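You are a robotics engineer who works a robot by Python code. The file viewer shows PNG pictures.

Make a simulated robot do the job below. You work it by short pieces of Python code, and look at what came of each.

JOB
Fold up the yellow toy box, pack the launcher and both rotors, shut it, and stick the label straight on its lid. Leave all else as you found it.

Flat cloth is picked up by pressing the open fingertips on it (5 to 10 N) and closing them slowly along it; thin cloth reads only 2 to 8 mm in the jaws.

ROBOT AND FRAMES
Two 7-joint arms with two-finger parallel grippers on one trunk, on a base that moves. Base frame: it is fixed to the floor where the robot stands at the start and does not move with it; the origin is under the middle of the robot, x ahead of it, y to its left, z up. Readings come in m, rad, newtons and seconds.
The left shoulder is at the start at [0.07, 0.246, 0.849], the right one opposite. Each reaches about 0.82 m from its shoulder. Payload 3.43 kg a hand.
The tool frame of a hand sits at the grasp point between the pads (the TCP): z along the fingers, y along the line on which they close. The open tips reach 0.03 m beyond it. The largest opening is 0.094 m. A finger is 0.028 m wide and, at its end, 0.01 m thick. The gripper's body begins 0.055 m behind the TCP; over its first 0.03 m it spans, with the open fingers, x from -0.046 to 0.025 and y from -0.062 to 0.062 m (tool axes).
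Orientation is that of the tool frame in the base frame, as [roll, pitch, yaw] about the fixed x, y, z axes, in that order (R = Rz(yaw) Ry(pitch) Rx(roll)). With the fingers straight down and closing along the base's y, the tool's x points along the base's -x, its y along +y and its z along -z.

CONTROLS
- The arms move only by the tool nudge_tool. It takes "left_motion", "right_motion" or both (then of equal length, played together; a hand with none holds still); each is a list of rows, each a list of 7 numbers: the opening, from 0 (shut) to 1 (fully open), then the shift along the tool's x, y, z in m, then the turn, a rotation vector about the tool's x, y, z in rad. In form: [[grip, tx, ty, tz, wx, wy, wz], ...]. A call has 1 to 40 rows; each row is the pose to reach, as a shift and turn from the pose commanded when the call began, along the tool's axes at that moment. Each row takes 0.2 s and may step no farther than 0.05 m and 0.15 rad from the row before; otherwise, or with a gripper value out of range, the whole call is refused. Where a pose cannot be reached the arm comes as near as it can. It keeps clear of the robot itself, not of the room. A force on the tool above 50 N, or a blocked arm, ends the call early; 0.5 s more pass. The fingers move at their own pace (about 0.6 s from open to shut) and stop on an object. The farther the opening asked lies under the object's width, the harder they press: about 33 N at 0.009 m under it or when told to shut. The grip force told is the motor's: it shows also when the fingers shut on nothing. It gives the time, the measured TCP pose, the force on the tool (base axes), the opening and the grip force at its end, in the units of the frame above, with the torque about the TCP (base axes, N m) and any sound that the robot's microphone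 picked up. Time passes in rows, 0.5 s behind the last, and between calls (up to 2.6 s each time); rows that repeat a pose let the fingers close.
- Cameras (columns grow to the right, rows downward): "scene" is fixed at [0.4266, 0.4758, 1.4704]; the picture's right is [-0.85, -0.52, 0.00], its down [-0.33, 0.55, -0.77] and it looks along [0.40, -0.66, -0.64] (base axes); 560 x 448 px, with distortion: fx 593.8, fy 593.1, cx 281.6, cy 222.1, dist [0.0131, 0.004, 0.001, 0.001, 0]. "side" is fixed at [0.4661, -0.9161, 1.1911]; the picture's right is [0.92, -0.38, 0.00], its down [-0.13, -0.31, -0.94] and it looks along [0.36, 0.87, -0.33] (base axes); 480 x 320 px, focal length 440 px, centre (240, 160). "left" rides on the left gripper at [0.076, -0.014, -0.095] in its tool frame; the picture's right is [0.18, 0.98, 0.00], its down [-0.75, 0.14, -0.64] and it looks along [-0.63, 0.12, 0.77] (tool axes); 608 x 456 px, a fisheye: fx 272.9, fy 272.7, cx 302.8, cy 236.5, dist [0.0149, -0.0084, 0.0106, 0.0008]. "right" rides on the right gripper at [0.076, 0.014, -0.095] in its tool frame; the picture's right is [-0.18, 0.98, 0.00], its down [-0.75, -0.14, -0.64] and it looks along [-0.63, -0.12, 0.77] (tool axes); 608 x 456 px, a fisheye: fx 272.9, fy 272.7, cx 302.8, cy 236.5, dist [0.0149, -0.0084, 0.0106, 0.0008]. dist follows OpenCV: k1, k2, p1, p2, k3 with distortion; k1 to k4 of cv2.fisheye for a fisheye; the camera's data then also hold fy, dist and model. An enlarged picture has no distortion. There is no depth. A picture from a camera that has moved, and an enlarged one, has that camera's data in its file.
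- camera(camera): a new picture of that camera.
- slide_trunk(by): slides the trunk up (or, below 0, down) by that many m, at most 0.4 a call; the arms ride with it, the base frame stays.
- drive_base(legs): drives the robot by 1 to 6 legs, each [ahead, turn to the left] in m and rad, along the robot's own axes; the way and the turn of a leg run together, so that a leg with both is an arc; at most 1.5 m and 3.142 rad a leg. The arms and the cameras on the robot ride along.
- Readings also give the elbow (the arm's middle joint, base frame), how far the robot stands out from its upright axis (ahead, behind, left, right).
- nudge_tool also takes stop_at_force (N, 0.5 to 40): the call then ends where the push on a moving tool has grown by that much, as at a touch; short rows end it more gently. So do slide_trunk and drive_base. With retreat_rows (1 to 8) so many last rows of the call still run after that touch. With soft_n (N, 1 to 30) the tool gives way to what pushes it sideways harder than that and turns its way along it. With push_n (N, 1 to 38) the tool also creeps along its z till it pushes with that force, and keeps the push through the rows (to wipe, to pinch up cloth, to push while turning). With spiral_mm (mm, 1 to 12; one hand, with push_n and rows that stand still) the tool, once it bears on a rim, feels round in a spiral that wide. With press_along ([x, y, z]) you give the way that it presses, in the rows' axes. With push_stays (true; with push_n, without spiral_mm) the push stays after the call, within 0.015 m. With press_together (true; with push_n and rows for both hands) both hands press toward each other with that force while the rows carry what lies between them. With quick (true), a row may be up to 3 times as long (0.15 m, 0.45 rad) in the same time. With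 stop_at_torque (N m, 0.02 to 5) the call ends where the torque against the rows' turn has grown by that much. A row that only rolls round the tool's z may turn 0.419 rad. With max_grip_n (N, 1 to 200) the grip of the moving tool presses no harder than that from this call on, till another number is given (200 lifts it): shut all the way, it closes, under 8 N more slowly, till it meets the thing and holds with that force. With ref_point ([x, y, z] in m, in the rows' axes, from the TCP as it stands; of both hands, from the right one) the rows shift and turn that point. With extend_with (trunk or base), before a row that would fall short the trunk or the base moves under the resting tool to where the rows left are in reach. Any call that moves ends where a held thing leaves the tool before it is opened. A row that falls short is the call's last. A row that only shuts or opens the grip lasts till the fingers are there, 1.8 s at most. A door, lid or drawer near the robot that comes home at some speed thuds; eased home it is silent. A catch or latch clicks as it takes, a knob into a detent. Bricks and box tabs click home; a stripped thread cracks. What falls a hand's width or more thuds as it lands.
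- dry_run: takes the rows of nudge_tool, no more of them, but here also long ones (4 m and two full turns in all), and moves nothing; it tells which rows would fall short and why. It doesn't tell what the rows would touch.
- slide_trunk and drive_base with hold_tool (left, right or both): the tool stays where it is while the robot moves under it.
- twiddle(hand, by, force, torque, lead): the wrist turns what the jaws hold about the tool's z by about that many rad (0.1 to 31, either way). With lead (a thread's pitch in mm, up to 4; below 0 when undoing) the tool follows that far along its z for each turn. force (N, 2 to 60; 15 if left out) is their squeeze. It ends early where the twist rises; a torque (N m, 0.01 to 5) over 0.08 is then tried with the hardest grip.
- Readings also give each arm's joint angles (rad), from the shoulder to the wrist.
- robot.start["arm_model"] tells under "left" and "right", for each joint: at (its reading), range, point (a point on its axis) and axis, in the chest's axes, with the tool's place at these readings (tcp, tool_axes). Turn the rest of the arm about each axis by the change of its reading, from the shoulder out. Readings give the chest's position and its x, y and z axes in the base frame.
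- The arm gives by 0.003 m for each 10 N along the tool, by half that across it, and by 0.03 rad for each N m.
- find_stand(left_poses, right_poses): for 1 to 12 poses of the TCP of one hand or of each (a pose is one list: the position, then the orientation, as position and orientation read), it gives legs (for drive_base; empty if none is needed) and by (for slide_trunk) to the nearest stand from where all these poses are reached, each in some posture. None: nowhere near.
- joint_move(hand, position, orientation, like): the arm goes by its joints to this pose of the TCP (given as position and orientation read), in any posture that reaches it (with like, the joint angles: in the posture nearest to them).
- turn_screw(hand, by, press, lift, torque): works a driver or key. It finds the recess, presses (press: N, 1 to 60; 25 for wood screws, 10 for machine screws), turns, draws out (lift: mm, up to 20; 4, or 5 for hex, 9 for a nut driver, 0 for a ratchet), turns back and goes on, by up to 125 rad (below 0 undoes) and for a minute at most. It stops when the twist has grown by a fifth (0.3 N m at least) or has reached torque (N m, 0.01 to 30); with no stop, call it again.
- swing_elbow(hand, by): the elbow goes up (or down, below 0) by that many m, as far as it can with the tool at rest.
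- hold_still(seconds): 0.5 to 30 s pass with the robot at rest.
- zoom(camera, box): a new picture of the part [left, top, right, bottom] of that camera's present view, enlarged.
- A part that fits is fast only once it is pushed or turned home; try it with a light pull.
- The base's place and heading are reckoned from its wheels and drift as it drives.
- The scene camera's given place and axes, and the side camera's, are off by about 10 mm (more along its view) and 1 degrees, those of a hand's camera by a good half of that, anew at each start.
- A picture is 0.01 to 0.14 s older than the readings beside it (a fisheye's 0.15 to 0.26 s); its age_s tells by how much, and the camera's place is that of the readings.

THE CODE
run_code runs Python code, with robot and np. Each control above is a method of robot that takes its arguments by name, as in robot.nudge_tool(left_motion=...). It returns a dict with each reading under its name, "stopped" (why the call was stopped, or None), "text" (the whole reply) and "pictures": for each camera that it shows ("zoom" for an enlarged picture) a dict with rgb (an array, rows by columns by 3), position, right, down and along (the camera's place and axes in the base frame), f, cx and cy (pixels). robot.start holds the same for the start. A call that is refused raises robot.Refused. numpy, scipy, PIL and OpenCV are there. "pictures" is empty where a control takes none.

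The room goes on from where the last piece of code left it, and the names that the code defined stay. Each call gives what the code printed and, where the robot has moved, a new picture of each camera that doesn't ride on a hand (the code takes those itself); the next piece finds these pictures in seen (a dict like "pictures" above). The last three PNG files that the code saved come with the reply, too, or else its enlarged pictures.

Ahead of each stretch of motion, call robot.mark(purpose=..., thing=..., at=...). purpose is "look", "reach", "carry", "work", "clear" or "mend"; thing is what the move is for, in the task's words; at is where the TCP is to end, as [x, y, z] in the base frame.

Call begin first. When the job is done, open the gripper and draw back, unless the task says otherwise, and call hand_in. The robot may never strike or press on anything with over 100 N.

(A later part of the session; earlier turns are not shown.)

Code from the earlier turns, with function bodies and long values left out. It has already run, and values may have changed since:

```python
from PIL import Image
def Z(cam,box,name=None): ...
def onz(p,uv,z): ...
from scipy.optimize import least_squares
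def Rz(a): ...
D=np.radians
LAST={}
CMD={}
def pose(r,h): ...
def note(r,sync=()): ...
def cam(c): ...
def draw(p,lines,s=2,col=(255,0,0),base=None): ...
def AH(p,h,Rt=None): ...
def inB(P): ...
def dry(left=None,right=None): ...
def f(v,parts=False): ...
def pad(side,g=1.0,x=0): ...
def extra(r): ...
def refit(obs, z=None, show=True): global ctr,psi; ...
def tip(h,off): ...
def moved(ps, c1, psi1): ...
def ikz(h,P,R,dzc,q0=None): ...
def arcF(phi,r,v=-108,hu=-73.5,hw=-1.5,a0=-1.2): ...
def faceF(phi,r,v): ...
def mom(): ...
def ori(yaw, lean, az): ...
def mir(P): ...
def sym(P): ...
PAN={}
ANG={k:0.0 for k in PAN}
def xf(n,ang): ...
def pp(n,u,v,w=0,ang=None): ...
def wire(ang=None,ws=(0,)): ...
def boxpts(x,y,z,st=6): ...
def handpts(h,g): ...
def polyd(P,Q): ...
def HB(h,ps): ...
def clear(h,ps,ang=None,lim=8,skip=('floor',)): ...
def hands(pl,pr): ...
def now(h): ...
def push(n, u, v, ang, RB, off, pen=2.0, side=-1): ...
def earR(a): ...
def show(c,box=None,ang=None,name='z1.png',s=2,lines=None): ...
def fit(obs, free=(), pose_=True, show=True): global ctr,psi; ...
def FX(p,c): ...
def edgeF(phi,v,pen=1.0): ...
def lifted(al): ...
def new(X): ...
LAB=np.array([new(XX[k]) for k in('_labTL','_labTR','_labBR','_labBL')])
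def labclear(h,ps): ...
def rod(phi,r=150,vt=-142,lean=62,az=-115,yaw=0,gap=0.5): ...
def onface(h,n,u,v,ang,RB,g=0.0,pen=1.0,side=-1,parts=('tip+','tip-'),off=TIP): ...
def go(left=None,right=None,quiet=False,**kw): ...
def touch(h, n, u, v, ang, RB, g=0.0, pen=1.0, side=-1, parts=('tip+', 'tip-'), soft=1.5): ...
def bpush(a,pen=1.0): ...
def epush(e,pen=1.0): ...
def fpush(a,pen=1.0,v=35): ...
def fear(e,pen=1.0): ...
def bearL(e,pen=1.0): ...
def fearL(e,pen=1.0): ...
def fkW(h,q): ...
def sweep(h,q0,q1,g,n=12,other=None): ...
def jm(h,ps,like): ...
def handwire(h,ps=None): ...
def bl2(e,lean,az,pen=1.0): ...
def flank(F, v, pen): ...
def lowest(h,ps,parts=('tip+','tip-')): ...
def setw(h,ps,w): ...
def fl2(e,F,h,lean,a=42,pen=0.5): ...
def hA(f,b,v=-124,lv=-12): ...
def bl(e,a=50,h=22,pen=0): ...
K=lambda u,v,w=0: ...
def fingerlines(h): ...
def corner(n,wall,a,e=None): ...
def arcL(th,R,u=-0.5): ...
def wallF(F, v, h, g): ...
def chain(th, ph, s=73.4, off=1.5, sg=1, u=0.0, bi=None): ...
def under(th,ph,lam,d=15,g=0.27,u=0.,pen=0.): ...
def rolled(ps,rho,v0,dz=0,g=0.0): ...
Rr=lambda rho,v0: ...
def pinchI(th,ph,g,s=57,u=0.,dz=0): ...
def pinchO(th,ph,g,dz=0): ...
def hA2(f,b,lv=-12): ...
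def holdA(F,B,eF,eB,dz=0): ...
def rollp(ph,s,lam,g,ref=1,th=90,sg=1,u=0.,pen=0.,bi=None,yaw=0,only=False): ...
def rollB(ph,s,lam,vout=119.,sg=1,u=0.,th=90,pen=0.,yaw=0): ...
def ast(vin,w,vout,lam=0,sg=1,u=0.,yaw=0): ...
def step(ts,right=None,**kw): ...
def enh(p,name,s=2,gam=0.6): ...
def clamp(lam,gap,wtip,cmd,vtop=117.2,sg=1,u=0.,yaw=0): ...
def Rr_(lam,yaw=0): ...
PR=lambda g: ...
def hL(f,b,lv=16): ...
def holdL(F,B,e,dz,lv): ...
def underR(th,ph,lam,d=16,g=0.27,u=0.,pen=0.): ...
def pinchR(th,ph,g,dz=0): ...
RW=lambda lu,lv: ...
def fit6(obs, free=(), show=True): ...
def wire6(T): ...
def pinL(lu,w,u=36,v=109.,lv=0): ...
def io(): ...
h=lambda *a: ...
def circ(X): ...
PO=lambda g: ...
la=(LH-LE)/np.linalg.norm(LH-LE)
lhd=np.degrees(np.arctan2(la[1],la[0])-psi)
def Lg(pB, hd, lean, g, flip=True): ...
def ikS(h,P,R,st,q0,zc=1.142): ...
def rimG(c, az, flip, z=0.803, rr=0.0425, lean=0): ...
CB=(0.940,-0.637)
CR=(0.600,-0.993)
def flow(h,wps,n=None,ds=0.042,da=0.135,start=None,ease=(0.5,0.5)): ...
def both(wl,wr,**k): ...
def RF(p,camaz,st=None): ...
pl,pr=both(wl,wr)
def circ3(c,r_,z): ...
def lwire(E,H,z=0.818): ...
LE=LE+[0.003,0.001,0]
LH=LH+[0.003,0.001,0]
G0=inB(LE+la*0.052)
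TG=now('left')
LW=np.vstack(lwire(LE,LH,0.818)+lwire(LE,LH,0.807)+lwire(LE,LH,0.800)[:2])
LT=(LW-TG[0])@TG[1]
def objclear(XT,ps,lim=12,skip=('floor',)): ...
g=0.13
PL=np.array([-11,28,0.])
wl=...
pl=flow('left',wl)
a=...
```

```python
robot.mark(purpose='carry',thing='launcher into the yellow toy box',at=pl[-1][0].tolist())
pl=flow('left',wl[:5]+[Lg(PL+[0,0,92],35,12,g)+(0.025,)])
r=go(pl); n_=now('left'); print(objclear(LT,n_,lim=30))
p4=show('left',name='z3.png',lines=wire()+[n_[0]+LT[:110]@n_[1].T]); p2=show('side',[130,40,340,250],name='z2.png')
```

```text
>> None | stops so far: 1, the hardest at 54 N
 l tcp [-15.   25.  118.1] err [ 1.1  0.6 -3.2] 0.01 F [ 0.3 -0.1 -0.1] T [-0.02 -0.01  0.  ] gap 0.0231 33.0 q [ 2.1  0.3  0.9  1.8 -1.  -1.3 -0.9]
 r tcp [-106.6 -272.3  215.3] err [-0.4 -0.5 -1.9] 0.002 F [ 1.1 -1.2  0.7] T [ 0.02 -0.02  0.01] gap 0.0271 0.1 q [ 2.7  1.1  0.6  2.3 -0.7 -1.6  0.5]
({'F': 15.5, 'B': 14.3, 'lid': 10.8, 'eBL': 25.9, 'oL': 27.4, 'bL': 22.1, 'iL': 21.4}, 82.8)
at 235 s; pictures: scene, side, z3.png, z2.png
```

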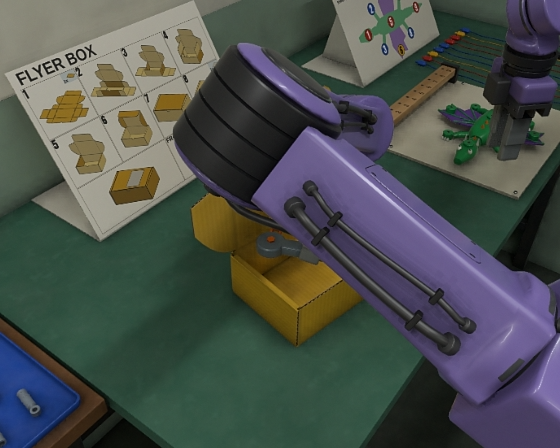

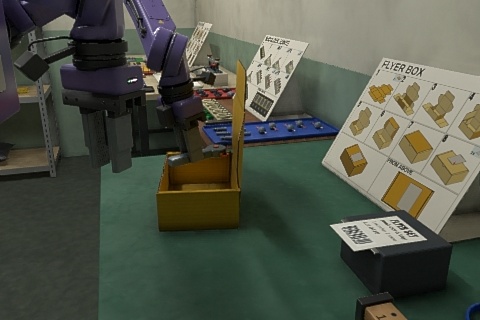

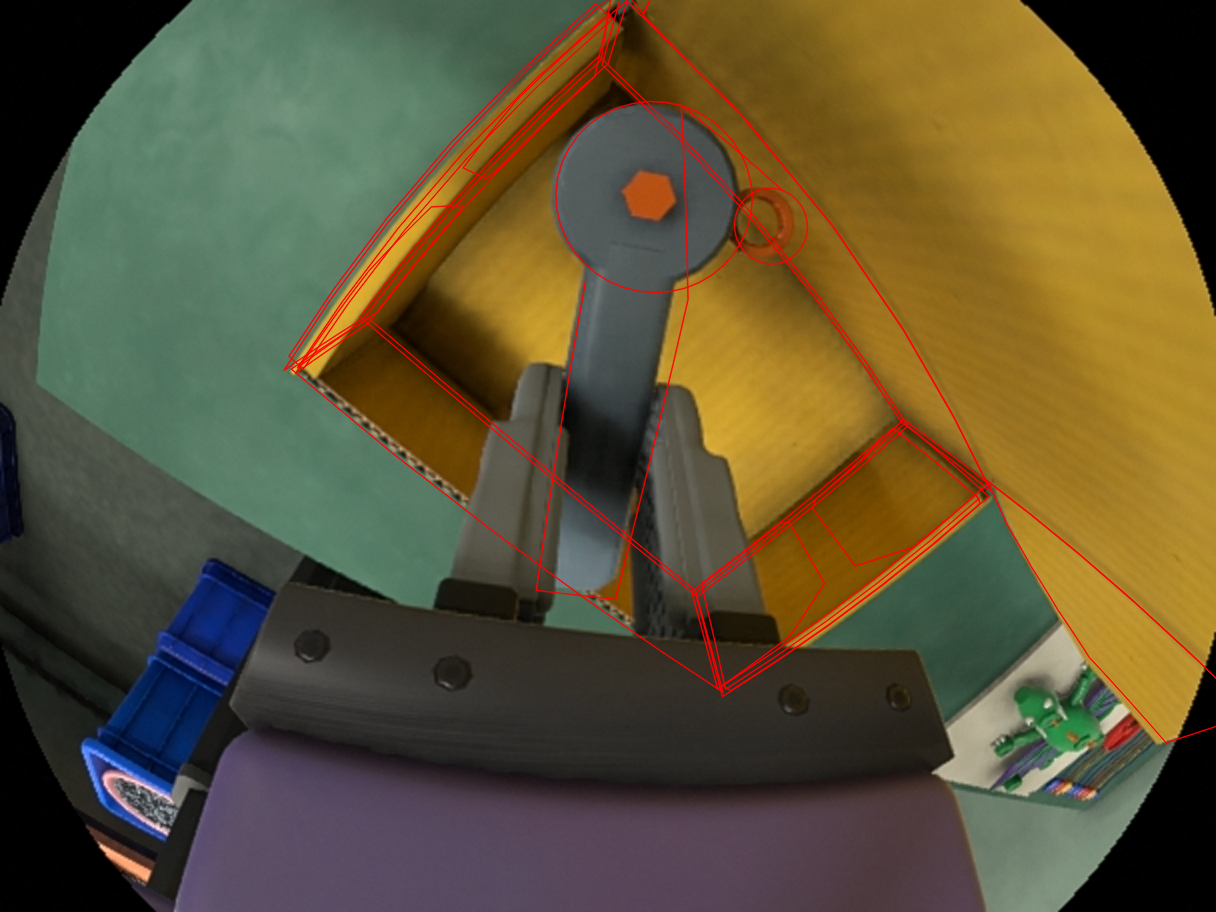

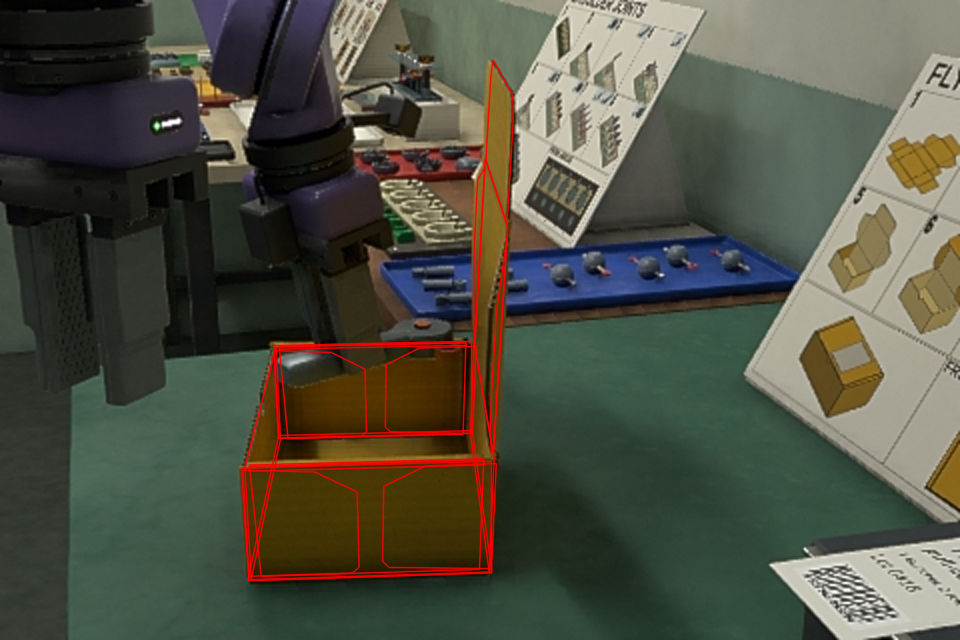

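```python
PL=np.array([-11.5,24,0.])
pl=flow('left',[Lg(PL+[0,0,72],35,12,g),Lg(PL+[0,0,26],35,12,g),Lg(PL+[0,0,8.5],35,12,g)+(0.011,)],ds=0.028,ease=(0.7,0.4))
r=go(pl); print(objclear(LT,now('left'),lim=20))
if not r['stopped'] and LAST['left_wrist_force'][2]<12:
    a=pl[-1]
    wl=[Lg(PL+[-3,-2,45],35,10,0.42),Lg(PL+[-12,0,110],35,6,0.35),(*RF((0.36,0.2,1.02),48),0.29)]
    pl=[(a[0],a[1],0.42)]+flow('left',wl,start=(a[0],a[1],0.42))
    print([clear('left',b,lim=10) for b in pl]); t_=dry(pl)
    if 'every row' in t_:
        robot.mark(purpose='clear',thing='launcher',at=pl[-1][0].tolist())
        r=go(pl)
p1=show('scene',[200,170,420,360],name='z1.png',lines=[]); p4=show('left',name='z3.png')
```

```text
>> None | stops so far: 1, the hardest at 54 N
 l tcp [-17.4  22.8  35.3] err [-0.8  2.4 -2.5] 0.01 F [-0.2 -0.1  0.6] T [ 0.   -0.07  0.04] gap 0.0231 32.7 q [ 1.9  0.2  0.9  1.7 -1.2 -1.1 -0.8]
 r tcp [-105.1 -271.5  214.6] err [ 1.1  0.3 -2.6] 0.002 F [ 0.4 -0.3 -0.1] T [0.01 0.01 0.03] gap 0.0271 0.1 q [ 2.7  1.1  0.6  2.3 -0.7 -1.6  0.5]
({'F': 8.8, 'B': 9.6}, 0.2)
[{'tip+:table': 8.6}, {}, {}, {}, {}, {}, {}, {}, {}, {}, {}]
DRY 11 every row is in reach
 >> None | stops so far: 1, the hardest at 54 N
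 l tcp [-149.   169.2  213.6] err [-2.   2.8 -3.6] 0.014 F [ 0.4  0.9 -0.2] T [-0.02 -0.01 -0.01] gap 0.028 0.0 q [ 2.6  1.   0.8  2.4 -0.7 -1.6 -0.8]
 r tcp [-105.1 -271.3  214.6] err [ 1.2  0.6 -2.6] 0.002 F [-0.1  0.2 -0.2] T [ 0.03 -0.01  0.  ] gap 0.0271 0.1 q [ 2.7  1.1  0.6  2.3 -0.7 -1.6  0.5]
at 240 s; pictures: scene, side, z1.png, z3.png
```

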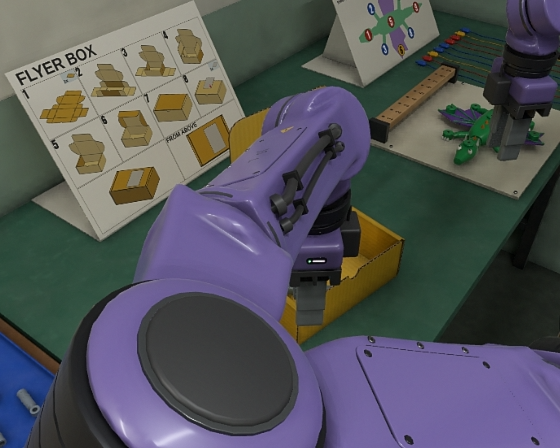

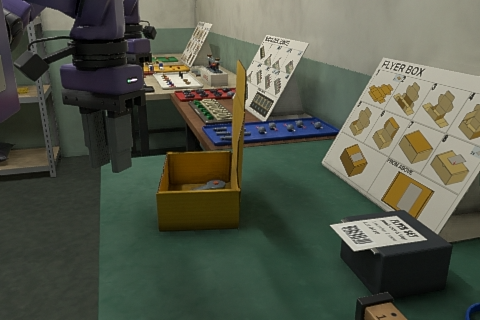

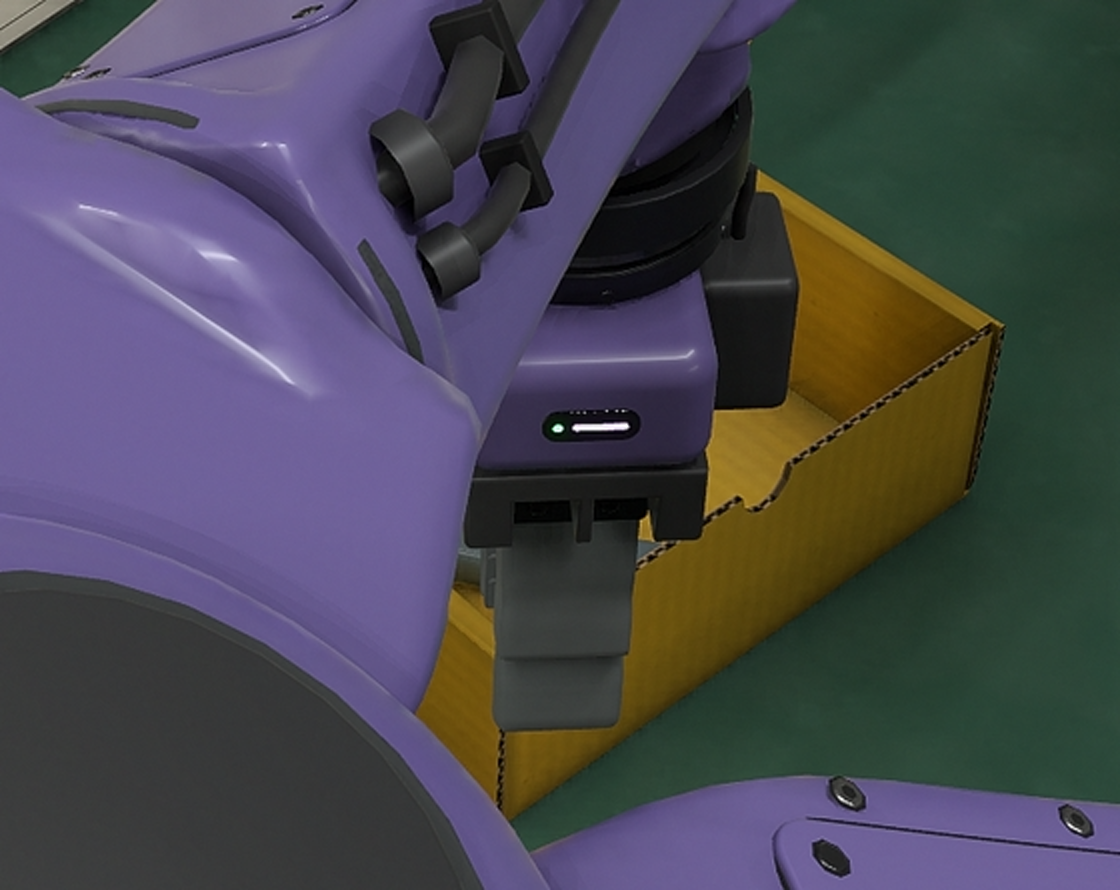

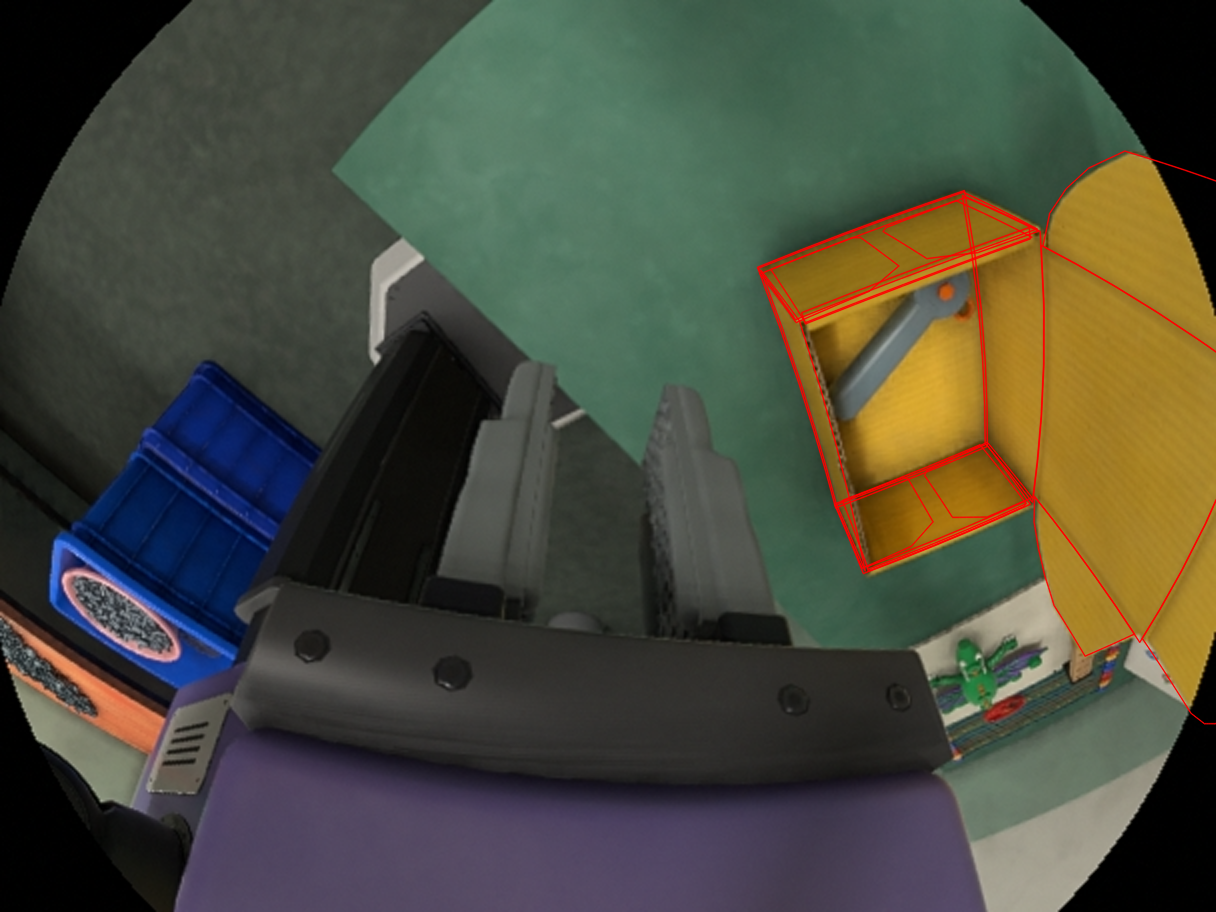

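```python
def route(st,legs):
    x,y,t=st; out=[(x,y,t)]
    for a,b in legs:
        for k in range(20): x+=a/20*np.cos(t+b/40); y+=a/20*np.sin(t+b/40); t+=b/20; out.append((x,y,t))
    return np.array(out)
st0=np.array(LAST['robot x, y, heading']); print(st0,LAST['stands out'],LAST['left_elbow'],LAST['right_elbow'])
rt=route(st0,[(0,-1.6),(0.45,0),(0.25,1.24)]); print(rt[[20,40,50,60]].round(3))
ls=[np.c_[rt[:,:2],np.zeros(len(rt))],circ3(rt[0],0.27,0),circ3(rt[40],0.27,0),circ3(rt[60],0.27,0)]
p3=show('right',name='z1.png',lines=ls); p4=show('left',name='z3.png',lines=ls)
z4=AH(Z('left',[240,200,360,320]),'left'); Image.fromarray(draw(z4,ls)).save('z2.png')
print(onz(p4,[(288,308)],0.0),onz(p4,[(288,308)],0.3))
```

```text
[ 0.2179 -0.0294 -0.254 ] [0.424, 0.272, 0.555, 0.572] [0.5173, 0.3935, 1.2747] [0.2483, -0.5482, 1.2678]
[[ 0.218 -0.029 -1.854]
 [ 0.092 -0.461 -1.854]
 [ 0.095 -0.584 -1.234]
 [ 0.17  -0.683 -0.614]]
[[-0.5478 -0.9191  0.    ]] [[-0.2162 -0.6338  0.3   ]]
at 240 s; pictures: z1.png, z3.png, z2.png
```

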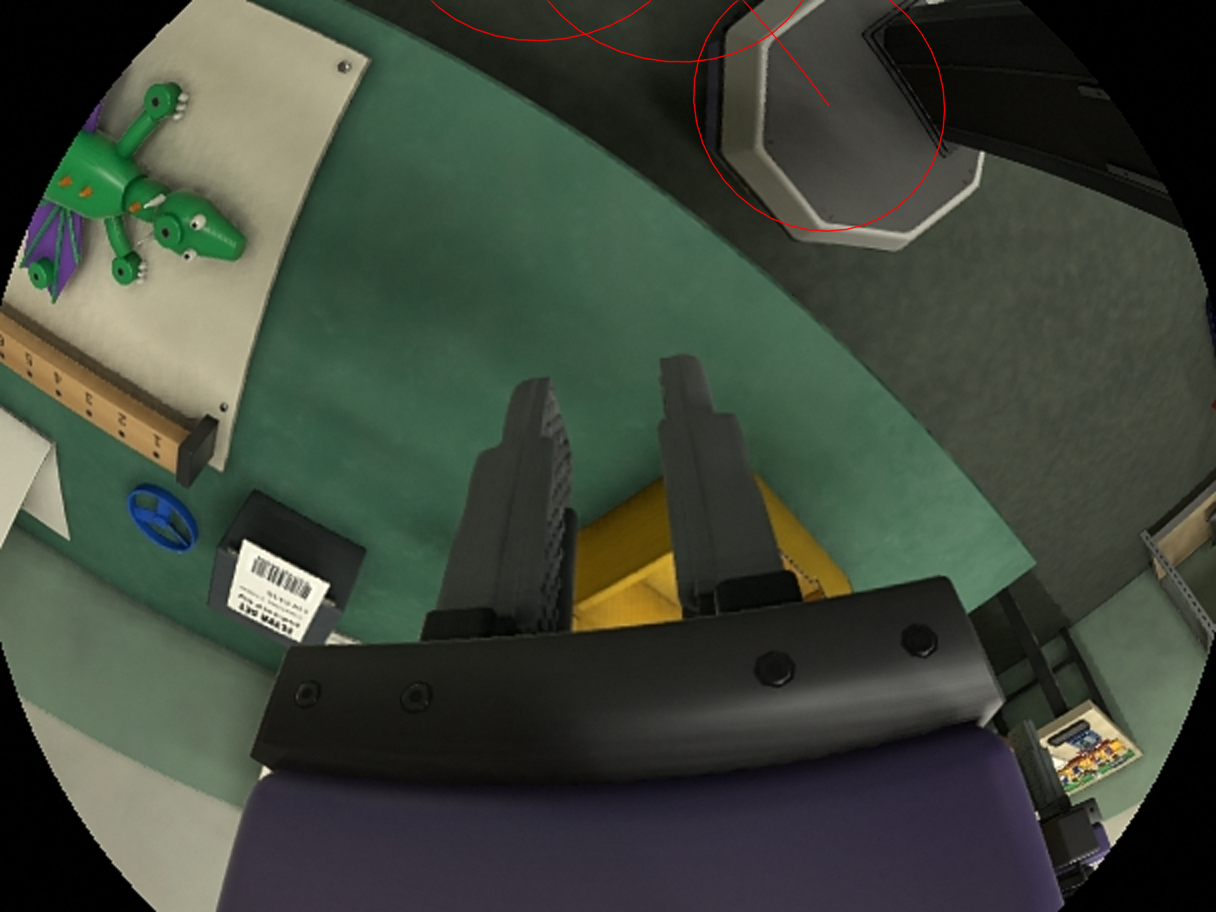

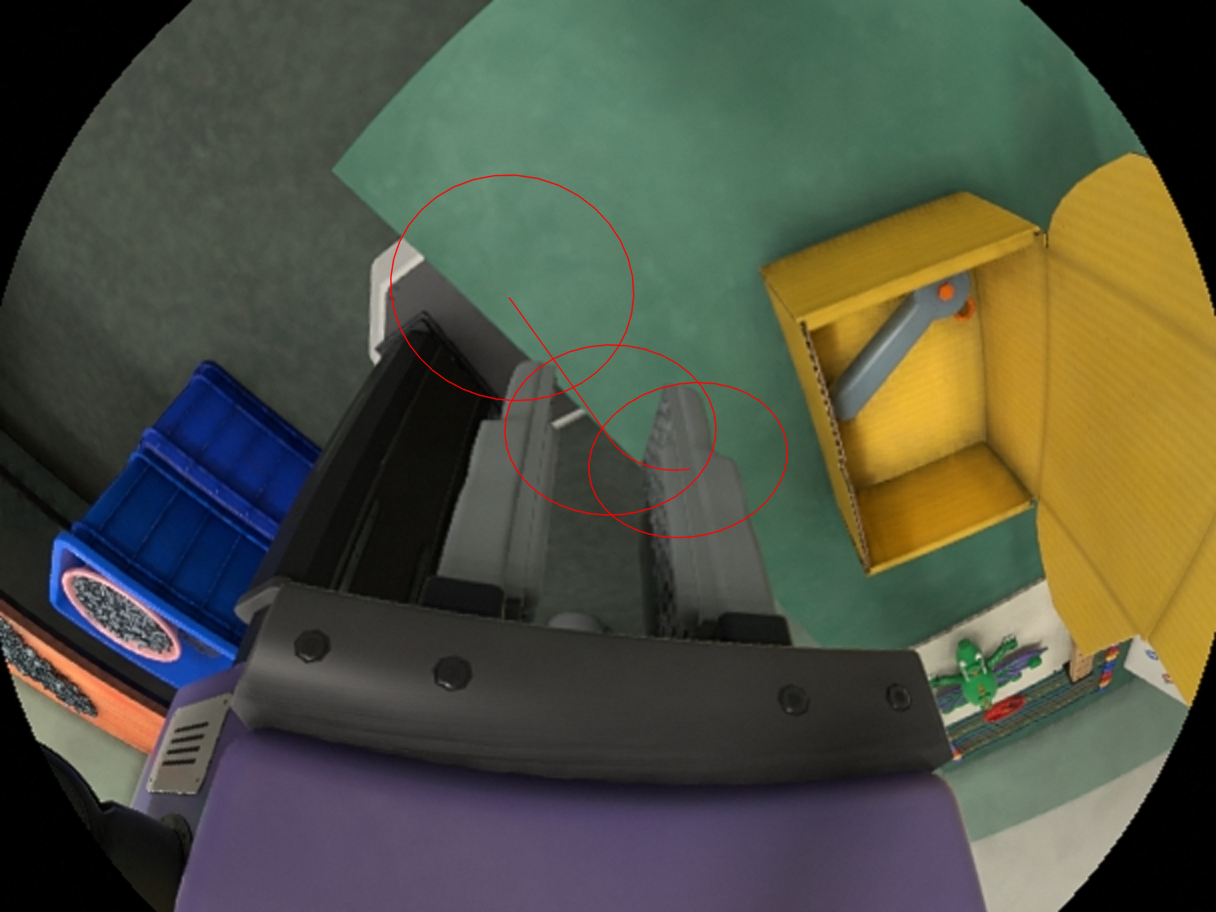

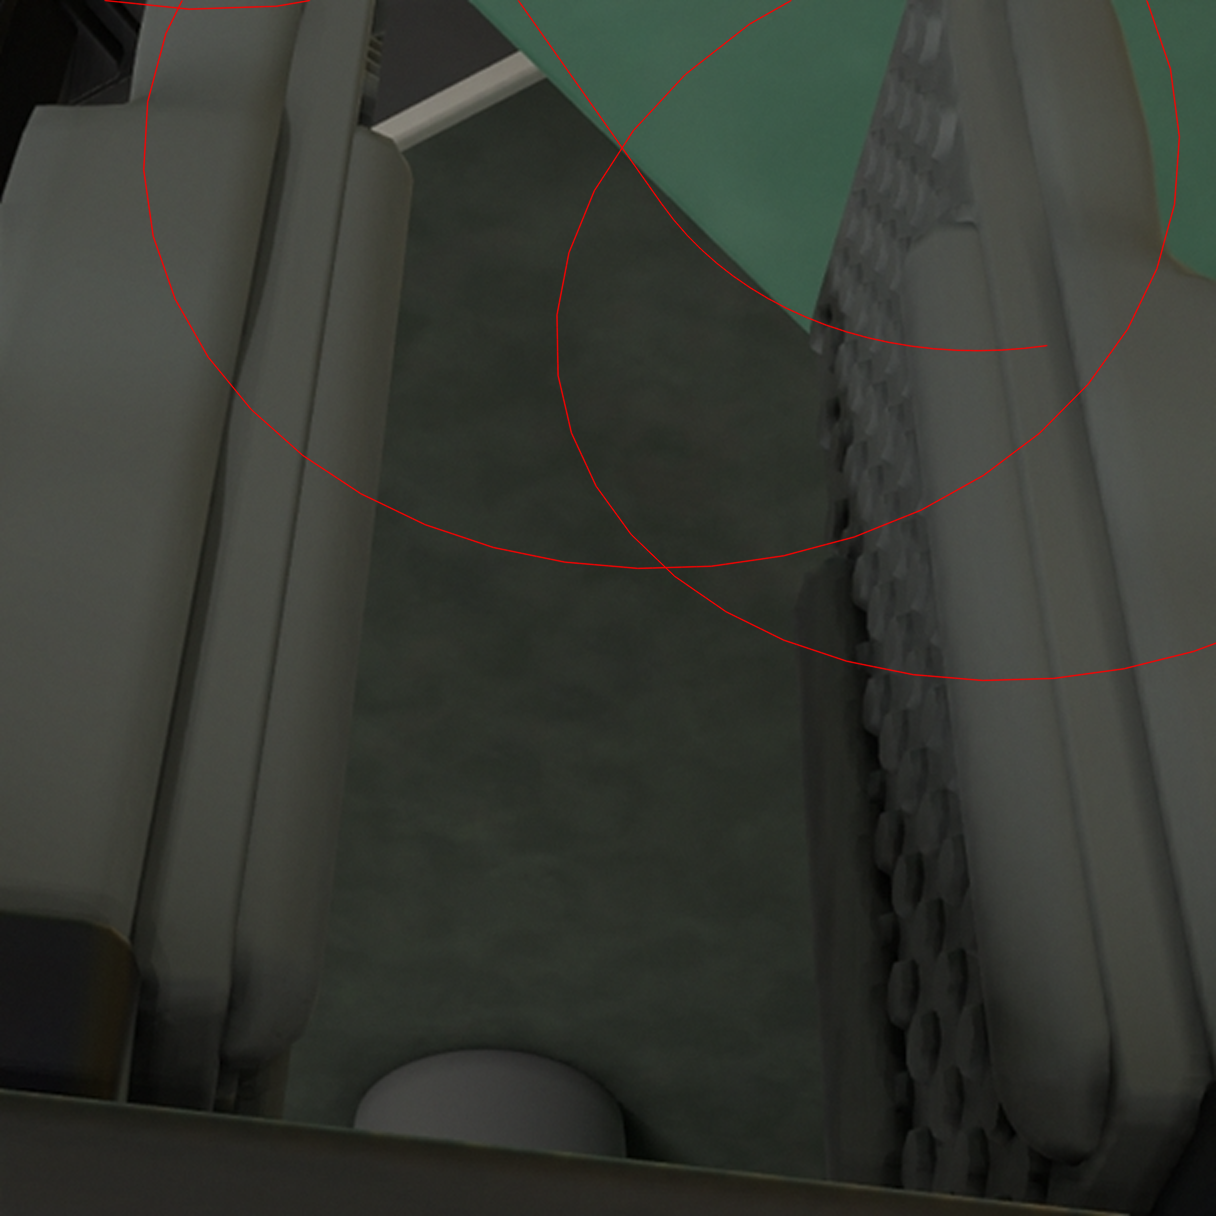

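```python
print('crate foot',onz(p4,[(104,181),(160,222)],0.0).round(2))
for zt in(0.5,0.7,0.9): print(zt,onz(p4,[(30,268),(120,328)],zt).round(2))
s=least_squares(lambda x:route(st0,[(0,x[0]),(x[1],0),(0.2,x[2])])[-1]-[0.15,-0.70,D(-35)],[-1.6,0.45,1.2]); legs=[[0,s.x[0]],[s.x[1],0],[0.2,s.x[2]]]; print(np.round(legs,3),route(st0,legs)[[20,40,50,60]].round(3))
z1=AH(Z('right',[40,180,200,340]),'right'); Image.fromarray(draw(z1,[circ3(CB,0.044,0.812),np.c_[np.array(LAB)[:,:2],np.full(len(LAB),0.875)]])).save('z1.png')
z2=AH(Z('left',[455,300,575,400]),'left'); Image.fromarray(draw(z2,[circ3(CR,0.044,0.812)])).save('z2.png')
print('card2',onz(p3,[(26,221),(35,270)],0.80).round(3))
```

```text
crate foot [[-0.46  0.52  0.  ]
 [-0.47  0.12  0.  ]]
0.5 [[-0.82  0.63  0.5 ]
 [-0.86  0.03  0.5 ]]
0.7 [[-0.33  0.47  0.7 ]
 [-0.36  0.07  0.7 ]]
0.9 [[0.16 0.31 0.9 ]
 [0.15 0.1  0.9 ]]
[[ 0.    -1.578]
 [ 0.511  0.   ]
 [ 0.2    1.221]] [[ 0.218 -0.029 -1.832]
 [ 0.086 -0.524 -1.832]
 [ 0.09  -0.622 -1.222]
 [ 0.15  -0.7   -0.611]]
card2 [[ 0.921 -0.8    0.8  ]
 [ 1.111 -0.82   0.8  ]]
at 240 s; pictures: z1.png, z2.png
```

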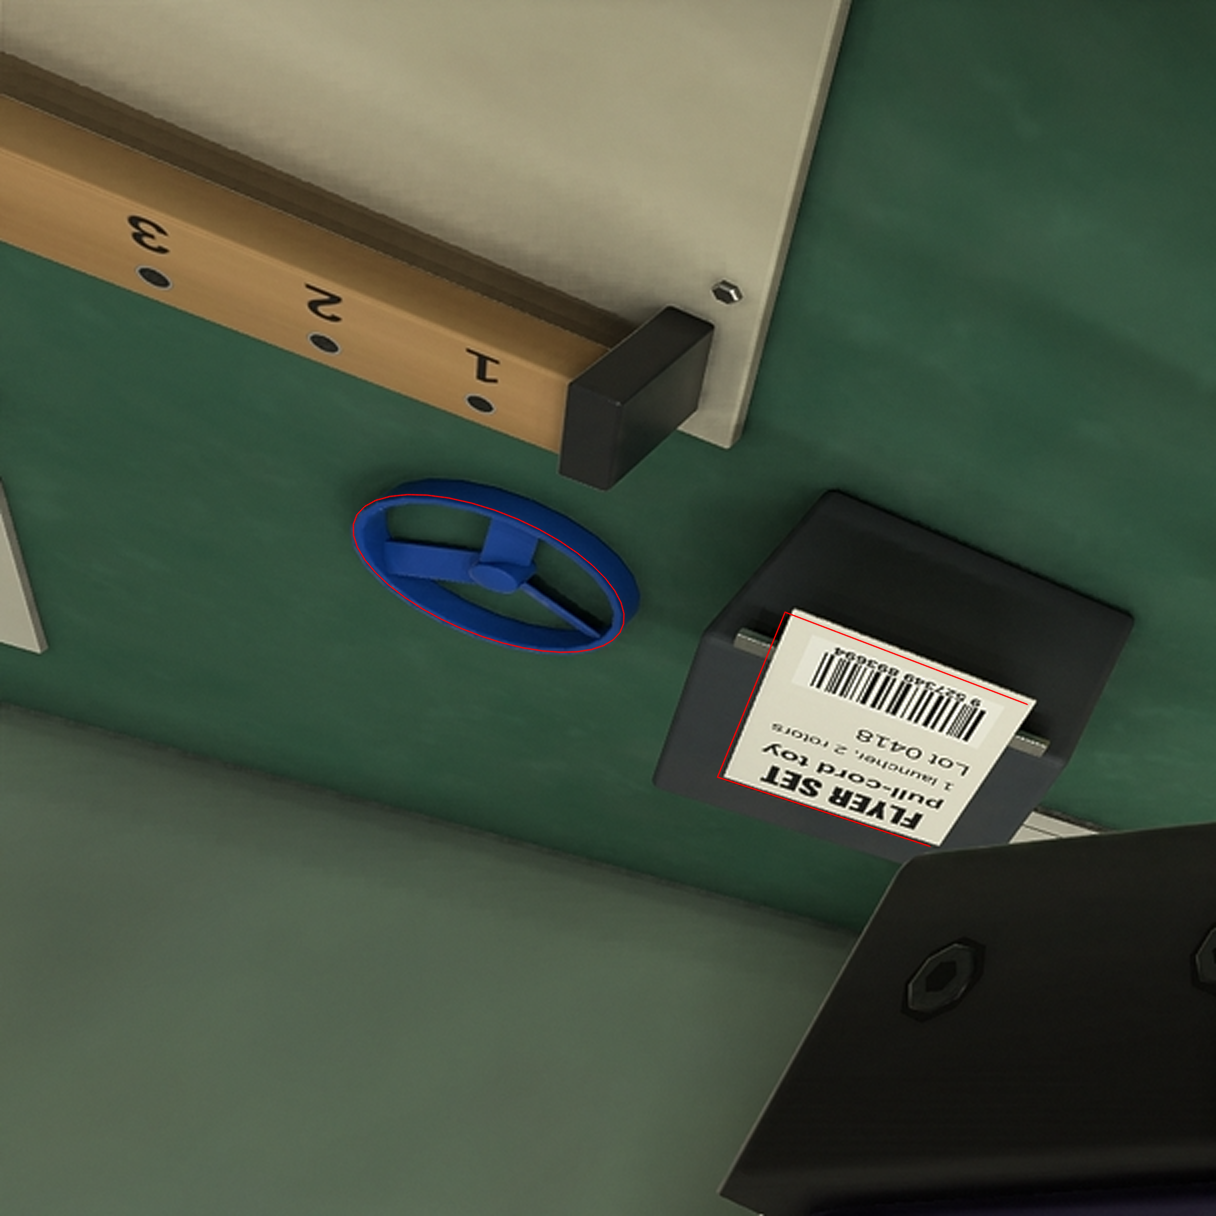

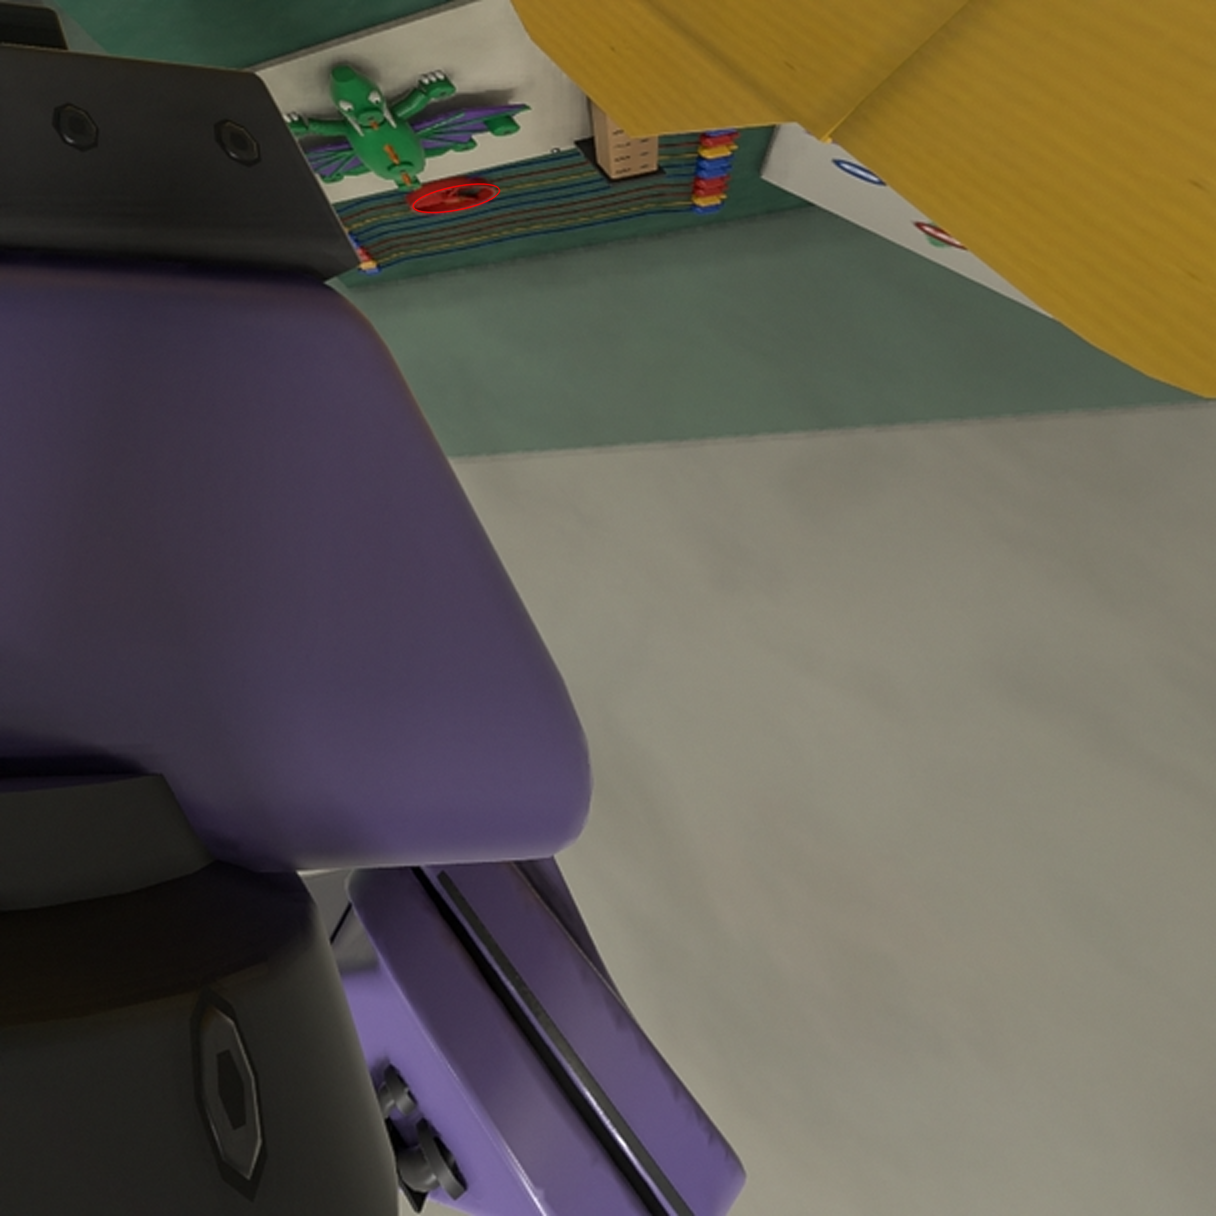

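```python
z1=FX(Z('scene',[460,190,560,300]),'scene'); enh(z1,'z1.png')
print('table end',onz(z2,[h(340,290),h(600,240),h(800,203)],0.80).round(3))
z3=FX(Z('scene',[380,0,560,144]),'scene'); enh(z3,'z2.png')
```

```text
table end [[ 0.358 -1.344  0.8  ]
 [ 0.697 -1.362  0.8  ]
 [ 0.898 -1.379  0.8  ]]
at 240 s; pictures: z1.png, z2.png
```

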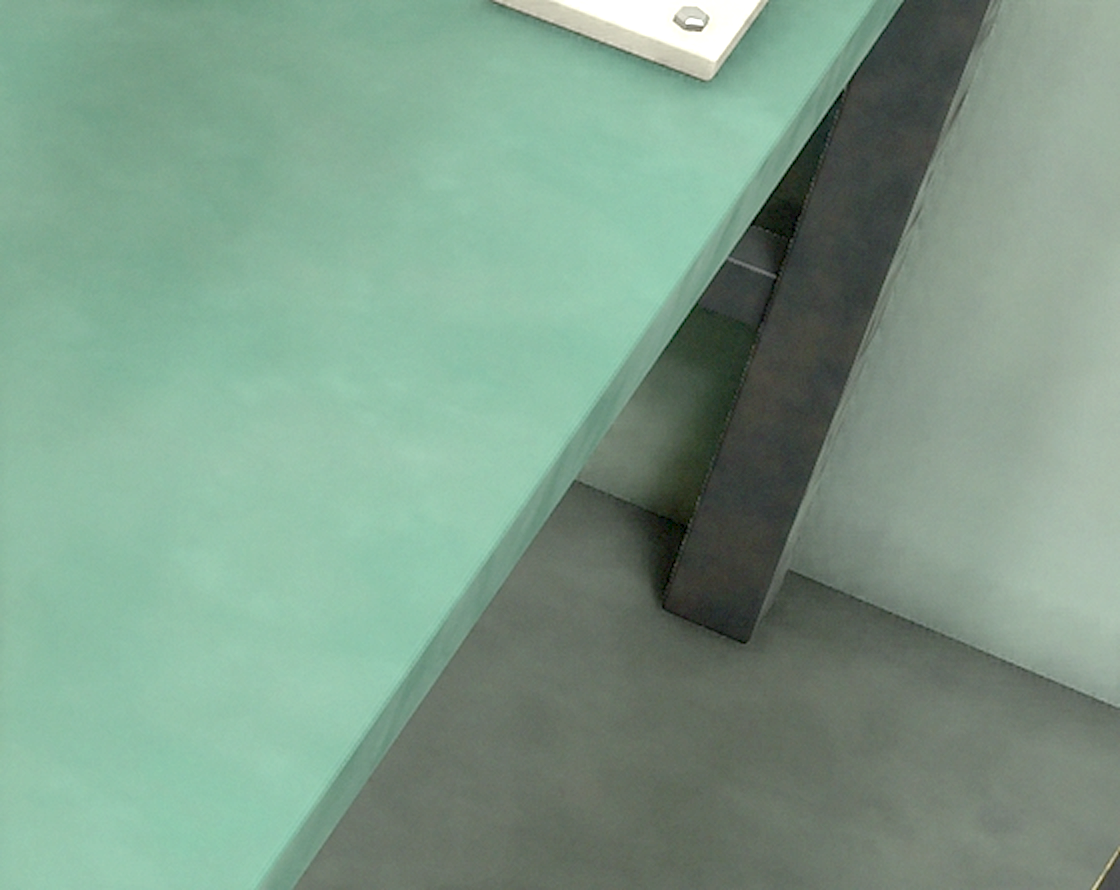

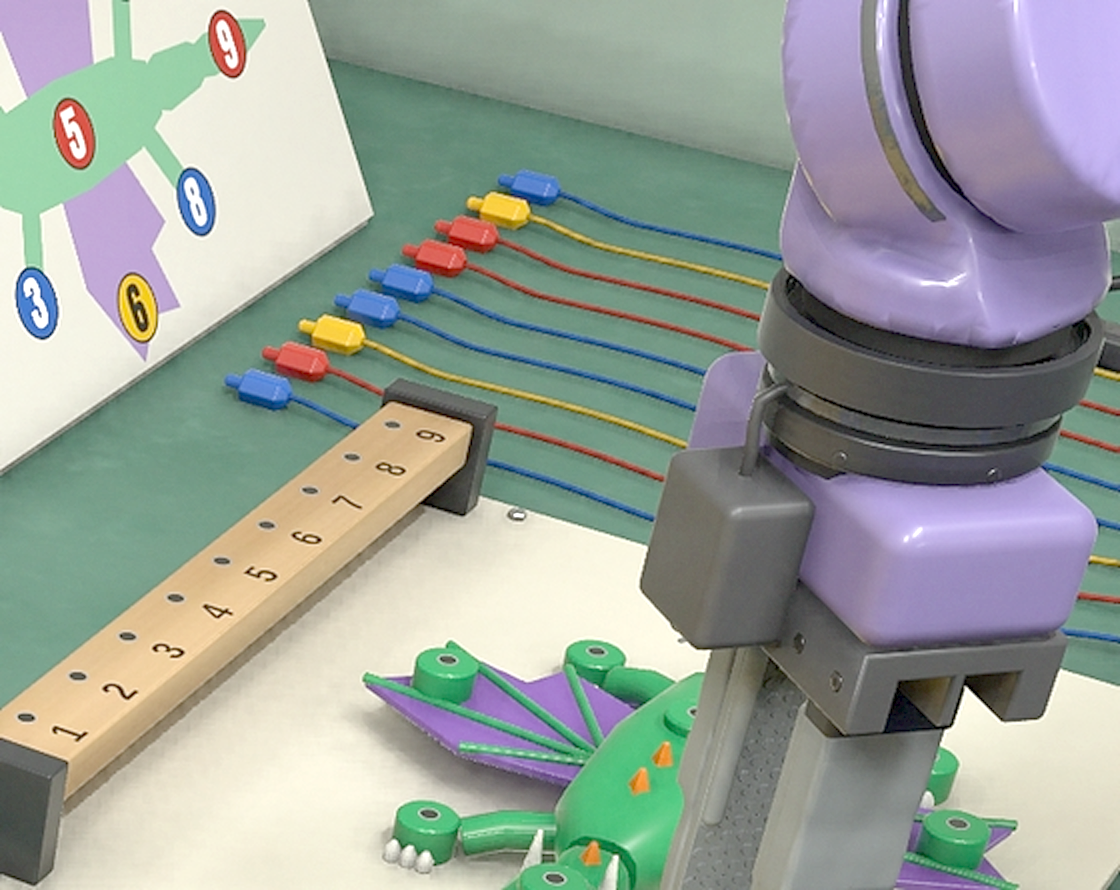

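```python
Wl=onz(z1,[h(578,480),h(790,570),h(1118,705)],0.0); print(Wl.round(3), onz(z1,[h(663,608),h(748,643)],0.0).round(3), onz(z3,[h(330,60),h(785,168)],0.80).round(3))
er=Rz(st0[2]).T@(np.array(LAST['right_elbow'])-[st0[0],st0[1],0]); print(er)
wn=np.array([np.sin(D(6.3)),np.cos(D(6.3)),0]); w0=Wl[1]
for tgt in([0.15,-0.70,D(-35)],[0.16,-0.66,D(-33)],[0.17,-0.64,D(-30)]):
    s=least_squares(lambda x:route(st0,[(0,x[0]),(x[1],0),(0.2,x[2])])[-1]-tgt,[-1.6,0.45,1.2]); legs=[[0,s.x[0]],[s.x[1],0],[0.2,s.x[2]]]
    rt=route(st0,legs); d=[(np.r_[p[:2],0]+Rz(p[2])@er-w0)@wn for p in rt]; print(tgt,'elbow centre to wall',np.round(min(d),3),'to table',round(0.521+0.11*tgt[1]-tgt[0],3))
    for hd,c,az,fl in(('left',CB,106,1),('left',CB,226,1),('right',CR,123,0)):
        P,R=rimG(c,az,fl); print('   ',hd,az,ikS(hd,P,R,tgt,LAST[hd+'_joint angles']))
```

```text
[[ 0.534 -1.371  0.   ]
 [ 0.436 -1.359  0.   ]
 [ 0.293 -1.345  0.   ]] [[ 0.479 -1.304 -0.   ]
 [ 0.441 -1.301  0.   ]] [[ 0.958 -1.406  0.8  ]
 [ 0.72  -1.384  0.8  ]]
[ 0.1598 -0.4945  1.2678]
[0.15, -0.7, np.float64(-0.6108652381980153)] elbow centre to wall 0.113 to table 0.294
    left 106 (array([ 1.68,  0.87,  0.83,  0.84, -0.66, -1.36, -2.04]), 0.0, array([ 0.63, -0.49,  1.14]))
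    left 226 (array([ 1.77,  0.7 ,  0.6 ,  0.89, -0.5 , -1.27,  0.12]), 0.0, array([ 0.64, -0.53,  1.16]))
    right 123 (array([ 1.73,  0.04,  1.02,  1.35, -0.91, -1.27,  0.36]), 0.0, array([ 0.31, -1.1 ,  1.17]))
[0.16, -0.66, np.float64(-0.5759586531581288)] elbow centre to wall 0.151 to table 0.288
    left 106 (array([ 1.64,  0.75,  0.9 ,  0.81, -0.68, -1.39, -1.95]), 0.0, array([ 0.64, -0.46,  1.14]))
    left 226 (array([ 1.72,  0.55,  0.64,  0.81, -0.46, -1.29,  0.18]), 0.0, array([ 0.64, -0.52,  1.16]))
    right 123 (array([ 1.78,  0.17,  0.95,  1.44, -0.91, -1.22,  0.29]), 0.0, array([ 0.31, -1.08,  1.19]))
[0.17, -0.64, np.float64(-0.5235987755982988)] elbow centre to wall 0.169 to table 0.281
    left 106 (array([ 1.6 ,  0.63,  0.95,  0.76, -0.69, -1.41, -1.91]), 0.0, array([ 0.64, -0.45,  1.13]))
    left 226 (array([ 1.67,  0.42,  0.67,  0.72, -0.43, -1.34,  0.2 ]), 0.0, array([ 0.64, -0.51,  1.15]))
    right 123 (array([ 1.83,  0.3 ,  0.89,  1.55, -0.94, -1.17,  0.29]), 0.0, array([ 0.32, -1.08,  1.2 ]))
at 240 s; pictures: none, as the robot has not moved
```

```python
tgt=[0.18,-0.615,D(-35)]
s=least_squares(lambda x:route(st0,[(0,x[0]),(x[1],0),(0.2,x[2])])[-1]-tgt,[-1.6,0.45,1.2]); legs=[[0.0,float(s.x[0])],[float(s.x[1]),0.0],[0.2,float(s.x[2])]]; print(np.round(legs,3))
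REF0={'left':p4,'right':p3,'st':st0.copy(),'scene':FX(cam('scene'),'scene'),'side':FX(cam('side'),'side'),'pl':now('left'),'pr':now('right')}
robot.mark(purpose='reach',thing='both rotors',at=[0.928,-0.596,0.835])
r=robot.drive_base(legs=legs); note(r)
for h_ in CMD: CMD[h_]=pose(r,h_)
print(r['text'][:900])
ls=[circ3(CB,0.044,0.812),circ3(CR,0.044,0.812),np.c_[np.array(LAB)[[0,1,2,3,0],:2],np.full(5,0.875)]]
p3=show('right',name='z1.png',lines=ls); p4=show('left',name='z3.png',lines=ls)
```

```text
[[ 0.    -1.564]
 [ 0.422  0.   ]
 [ 0.2    1.208]]
time_s: 249.8
left_position: [0.5885, -0.6633, 1.0154]
left_orientation: [3.133, 0.008, 0.218]
left_wrist_force: [-0.5, -0.4, -0.6]
left_ft_torque: [0.01, 0.03, 0.02]
left_finger_gap: 0.028
left_grasp_force: 0.0
left_joint angles: [2.562, 1.014, 0.773, 2.354, -0.689, -1.573, -0.752]
left_elbow: [0.608, -0.3312, 1.2742]
right_position: [0.3388, -1.0317, 1.0177]
right_orientation: [-3.14, 0.002, -2.796]
right_wrist_force: [0.2, 0.2, 0.5]
right_ft_torque: [-0.02, -0.02, 0.03]
right_finger_gap: 0.0271
right_grasp_force: 0.2
right_joint angles: [2.7, 1.096, 0.604, 2.327, -0.696, -1.625, 0.476]
right_elbow: [0.0209, -1.1108, 1.2675]
trunk travel left (down, up): [-0.723, 0.117]
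robot x, y, heading: [0.1819, -0.6169, -0.616]
stands out: [0.423, 0.272, 0.554, 0.574]
chest position: [0.1807, -0.6204, 1.143]
chest axes: [[0.8138, -0.5811, 0.0005], [0.5811, 0.8138, 0.0006], [-0.0008, -0.0002, 1.0]]
at 250 s; pictures: scene, side, z1.png, z3.png
```

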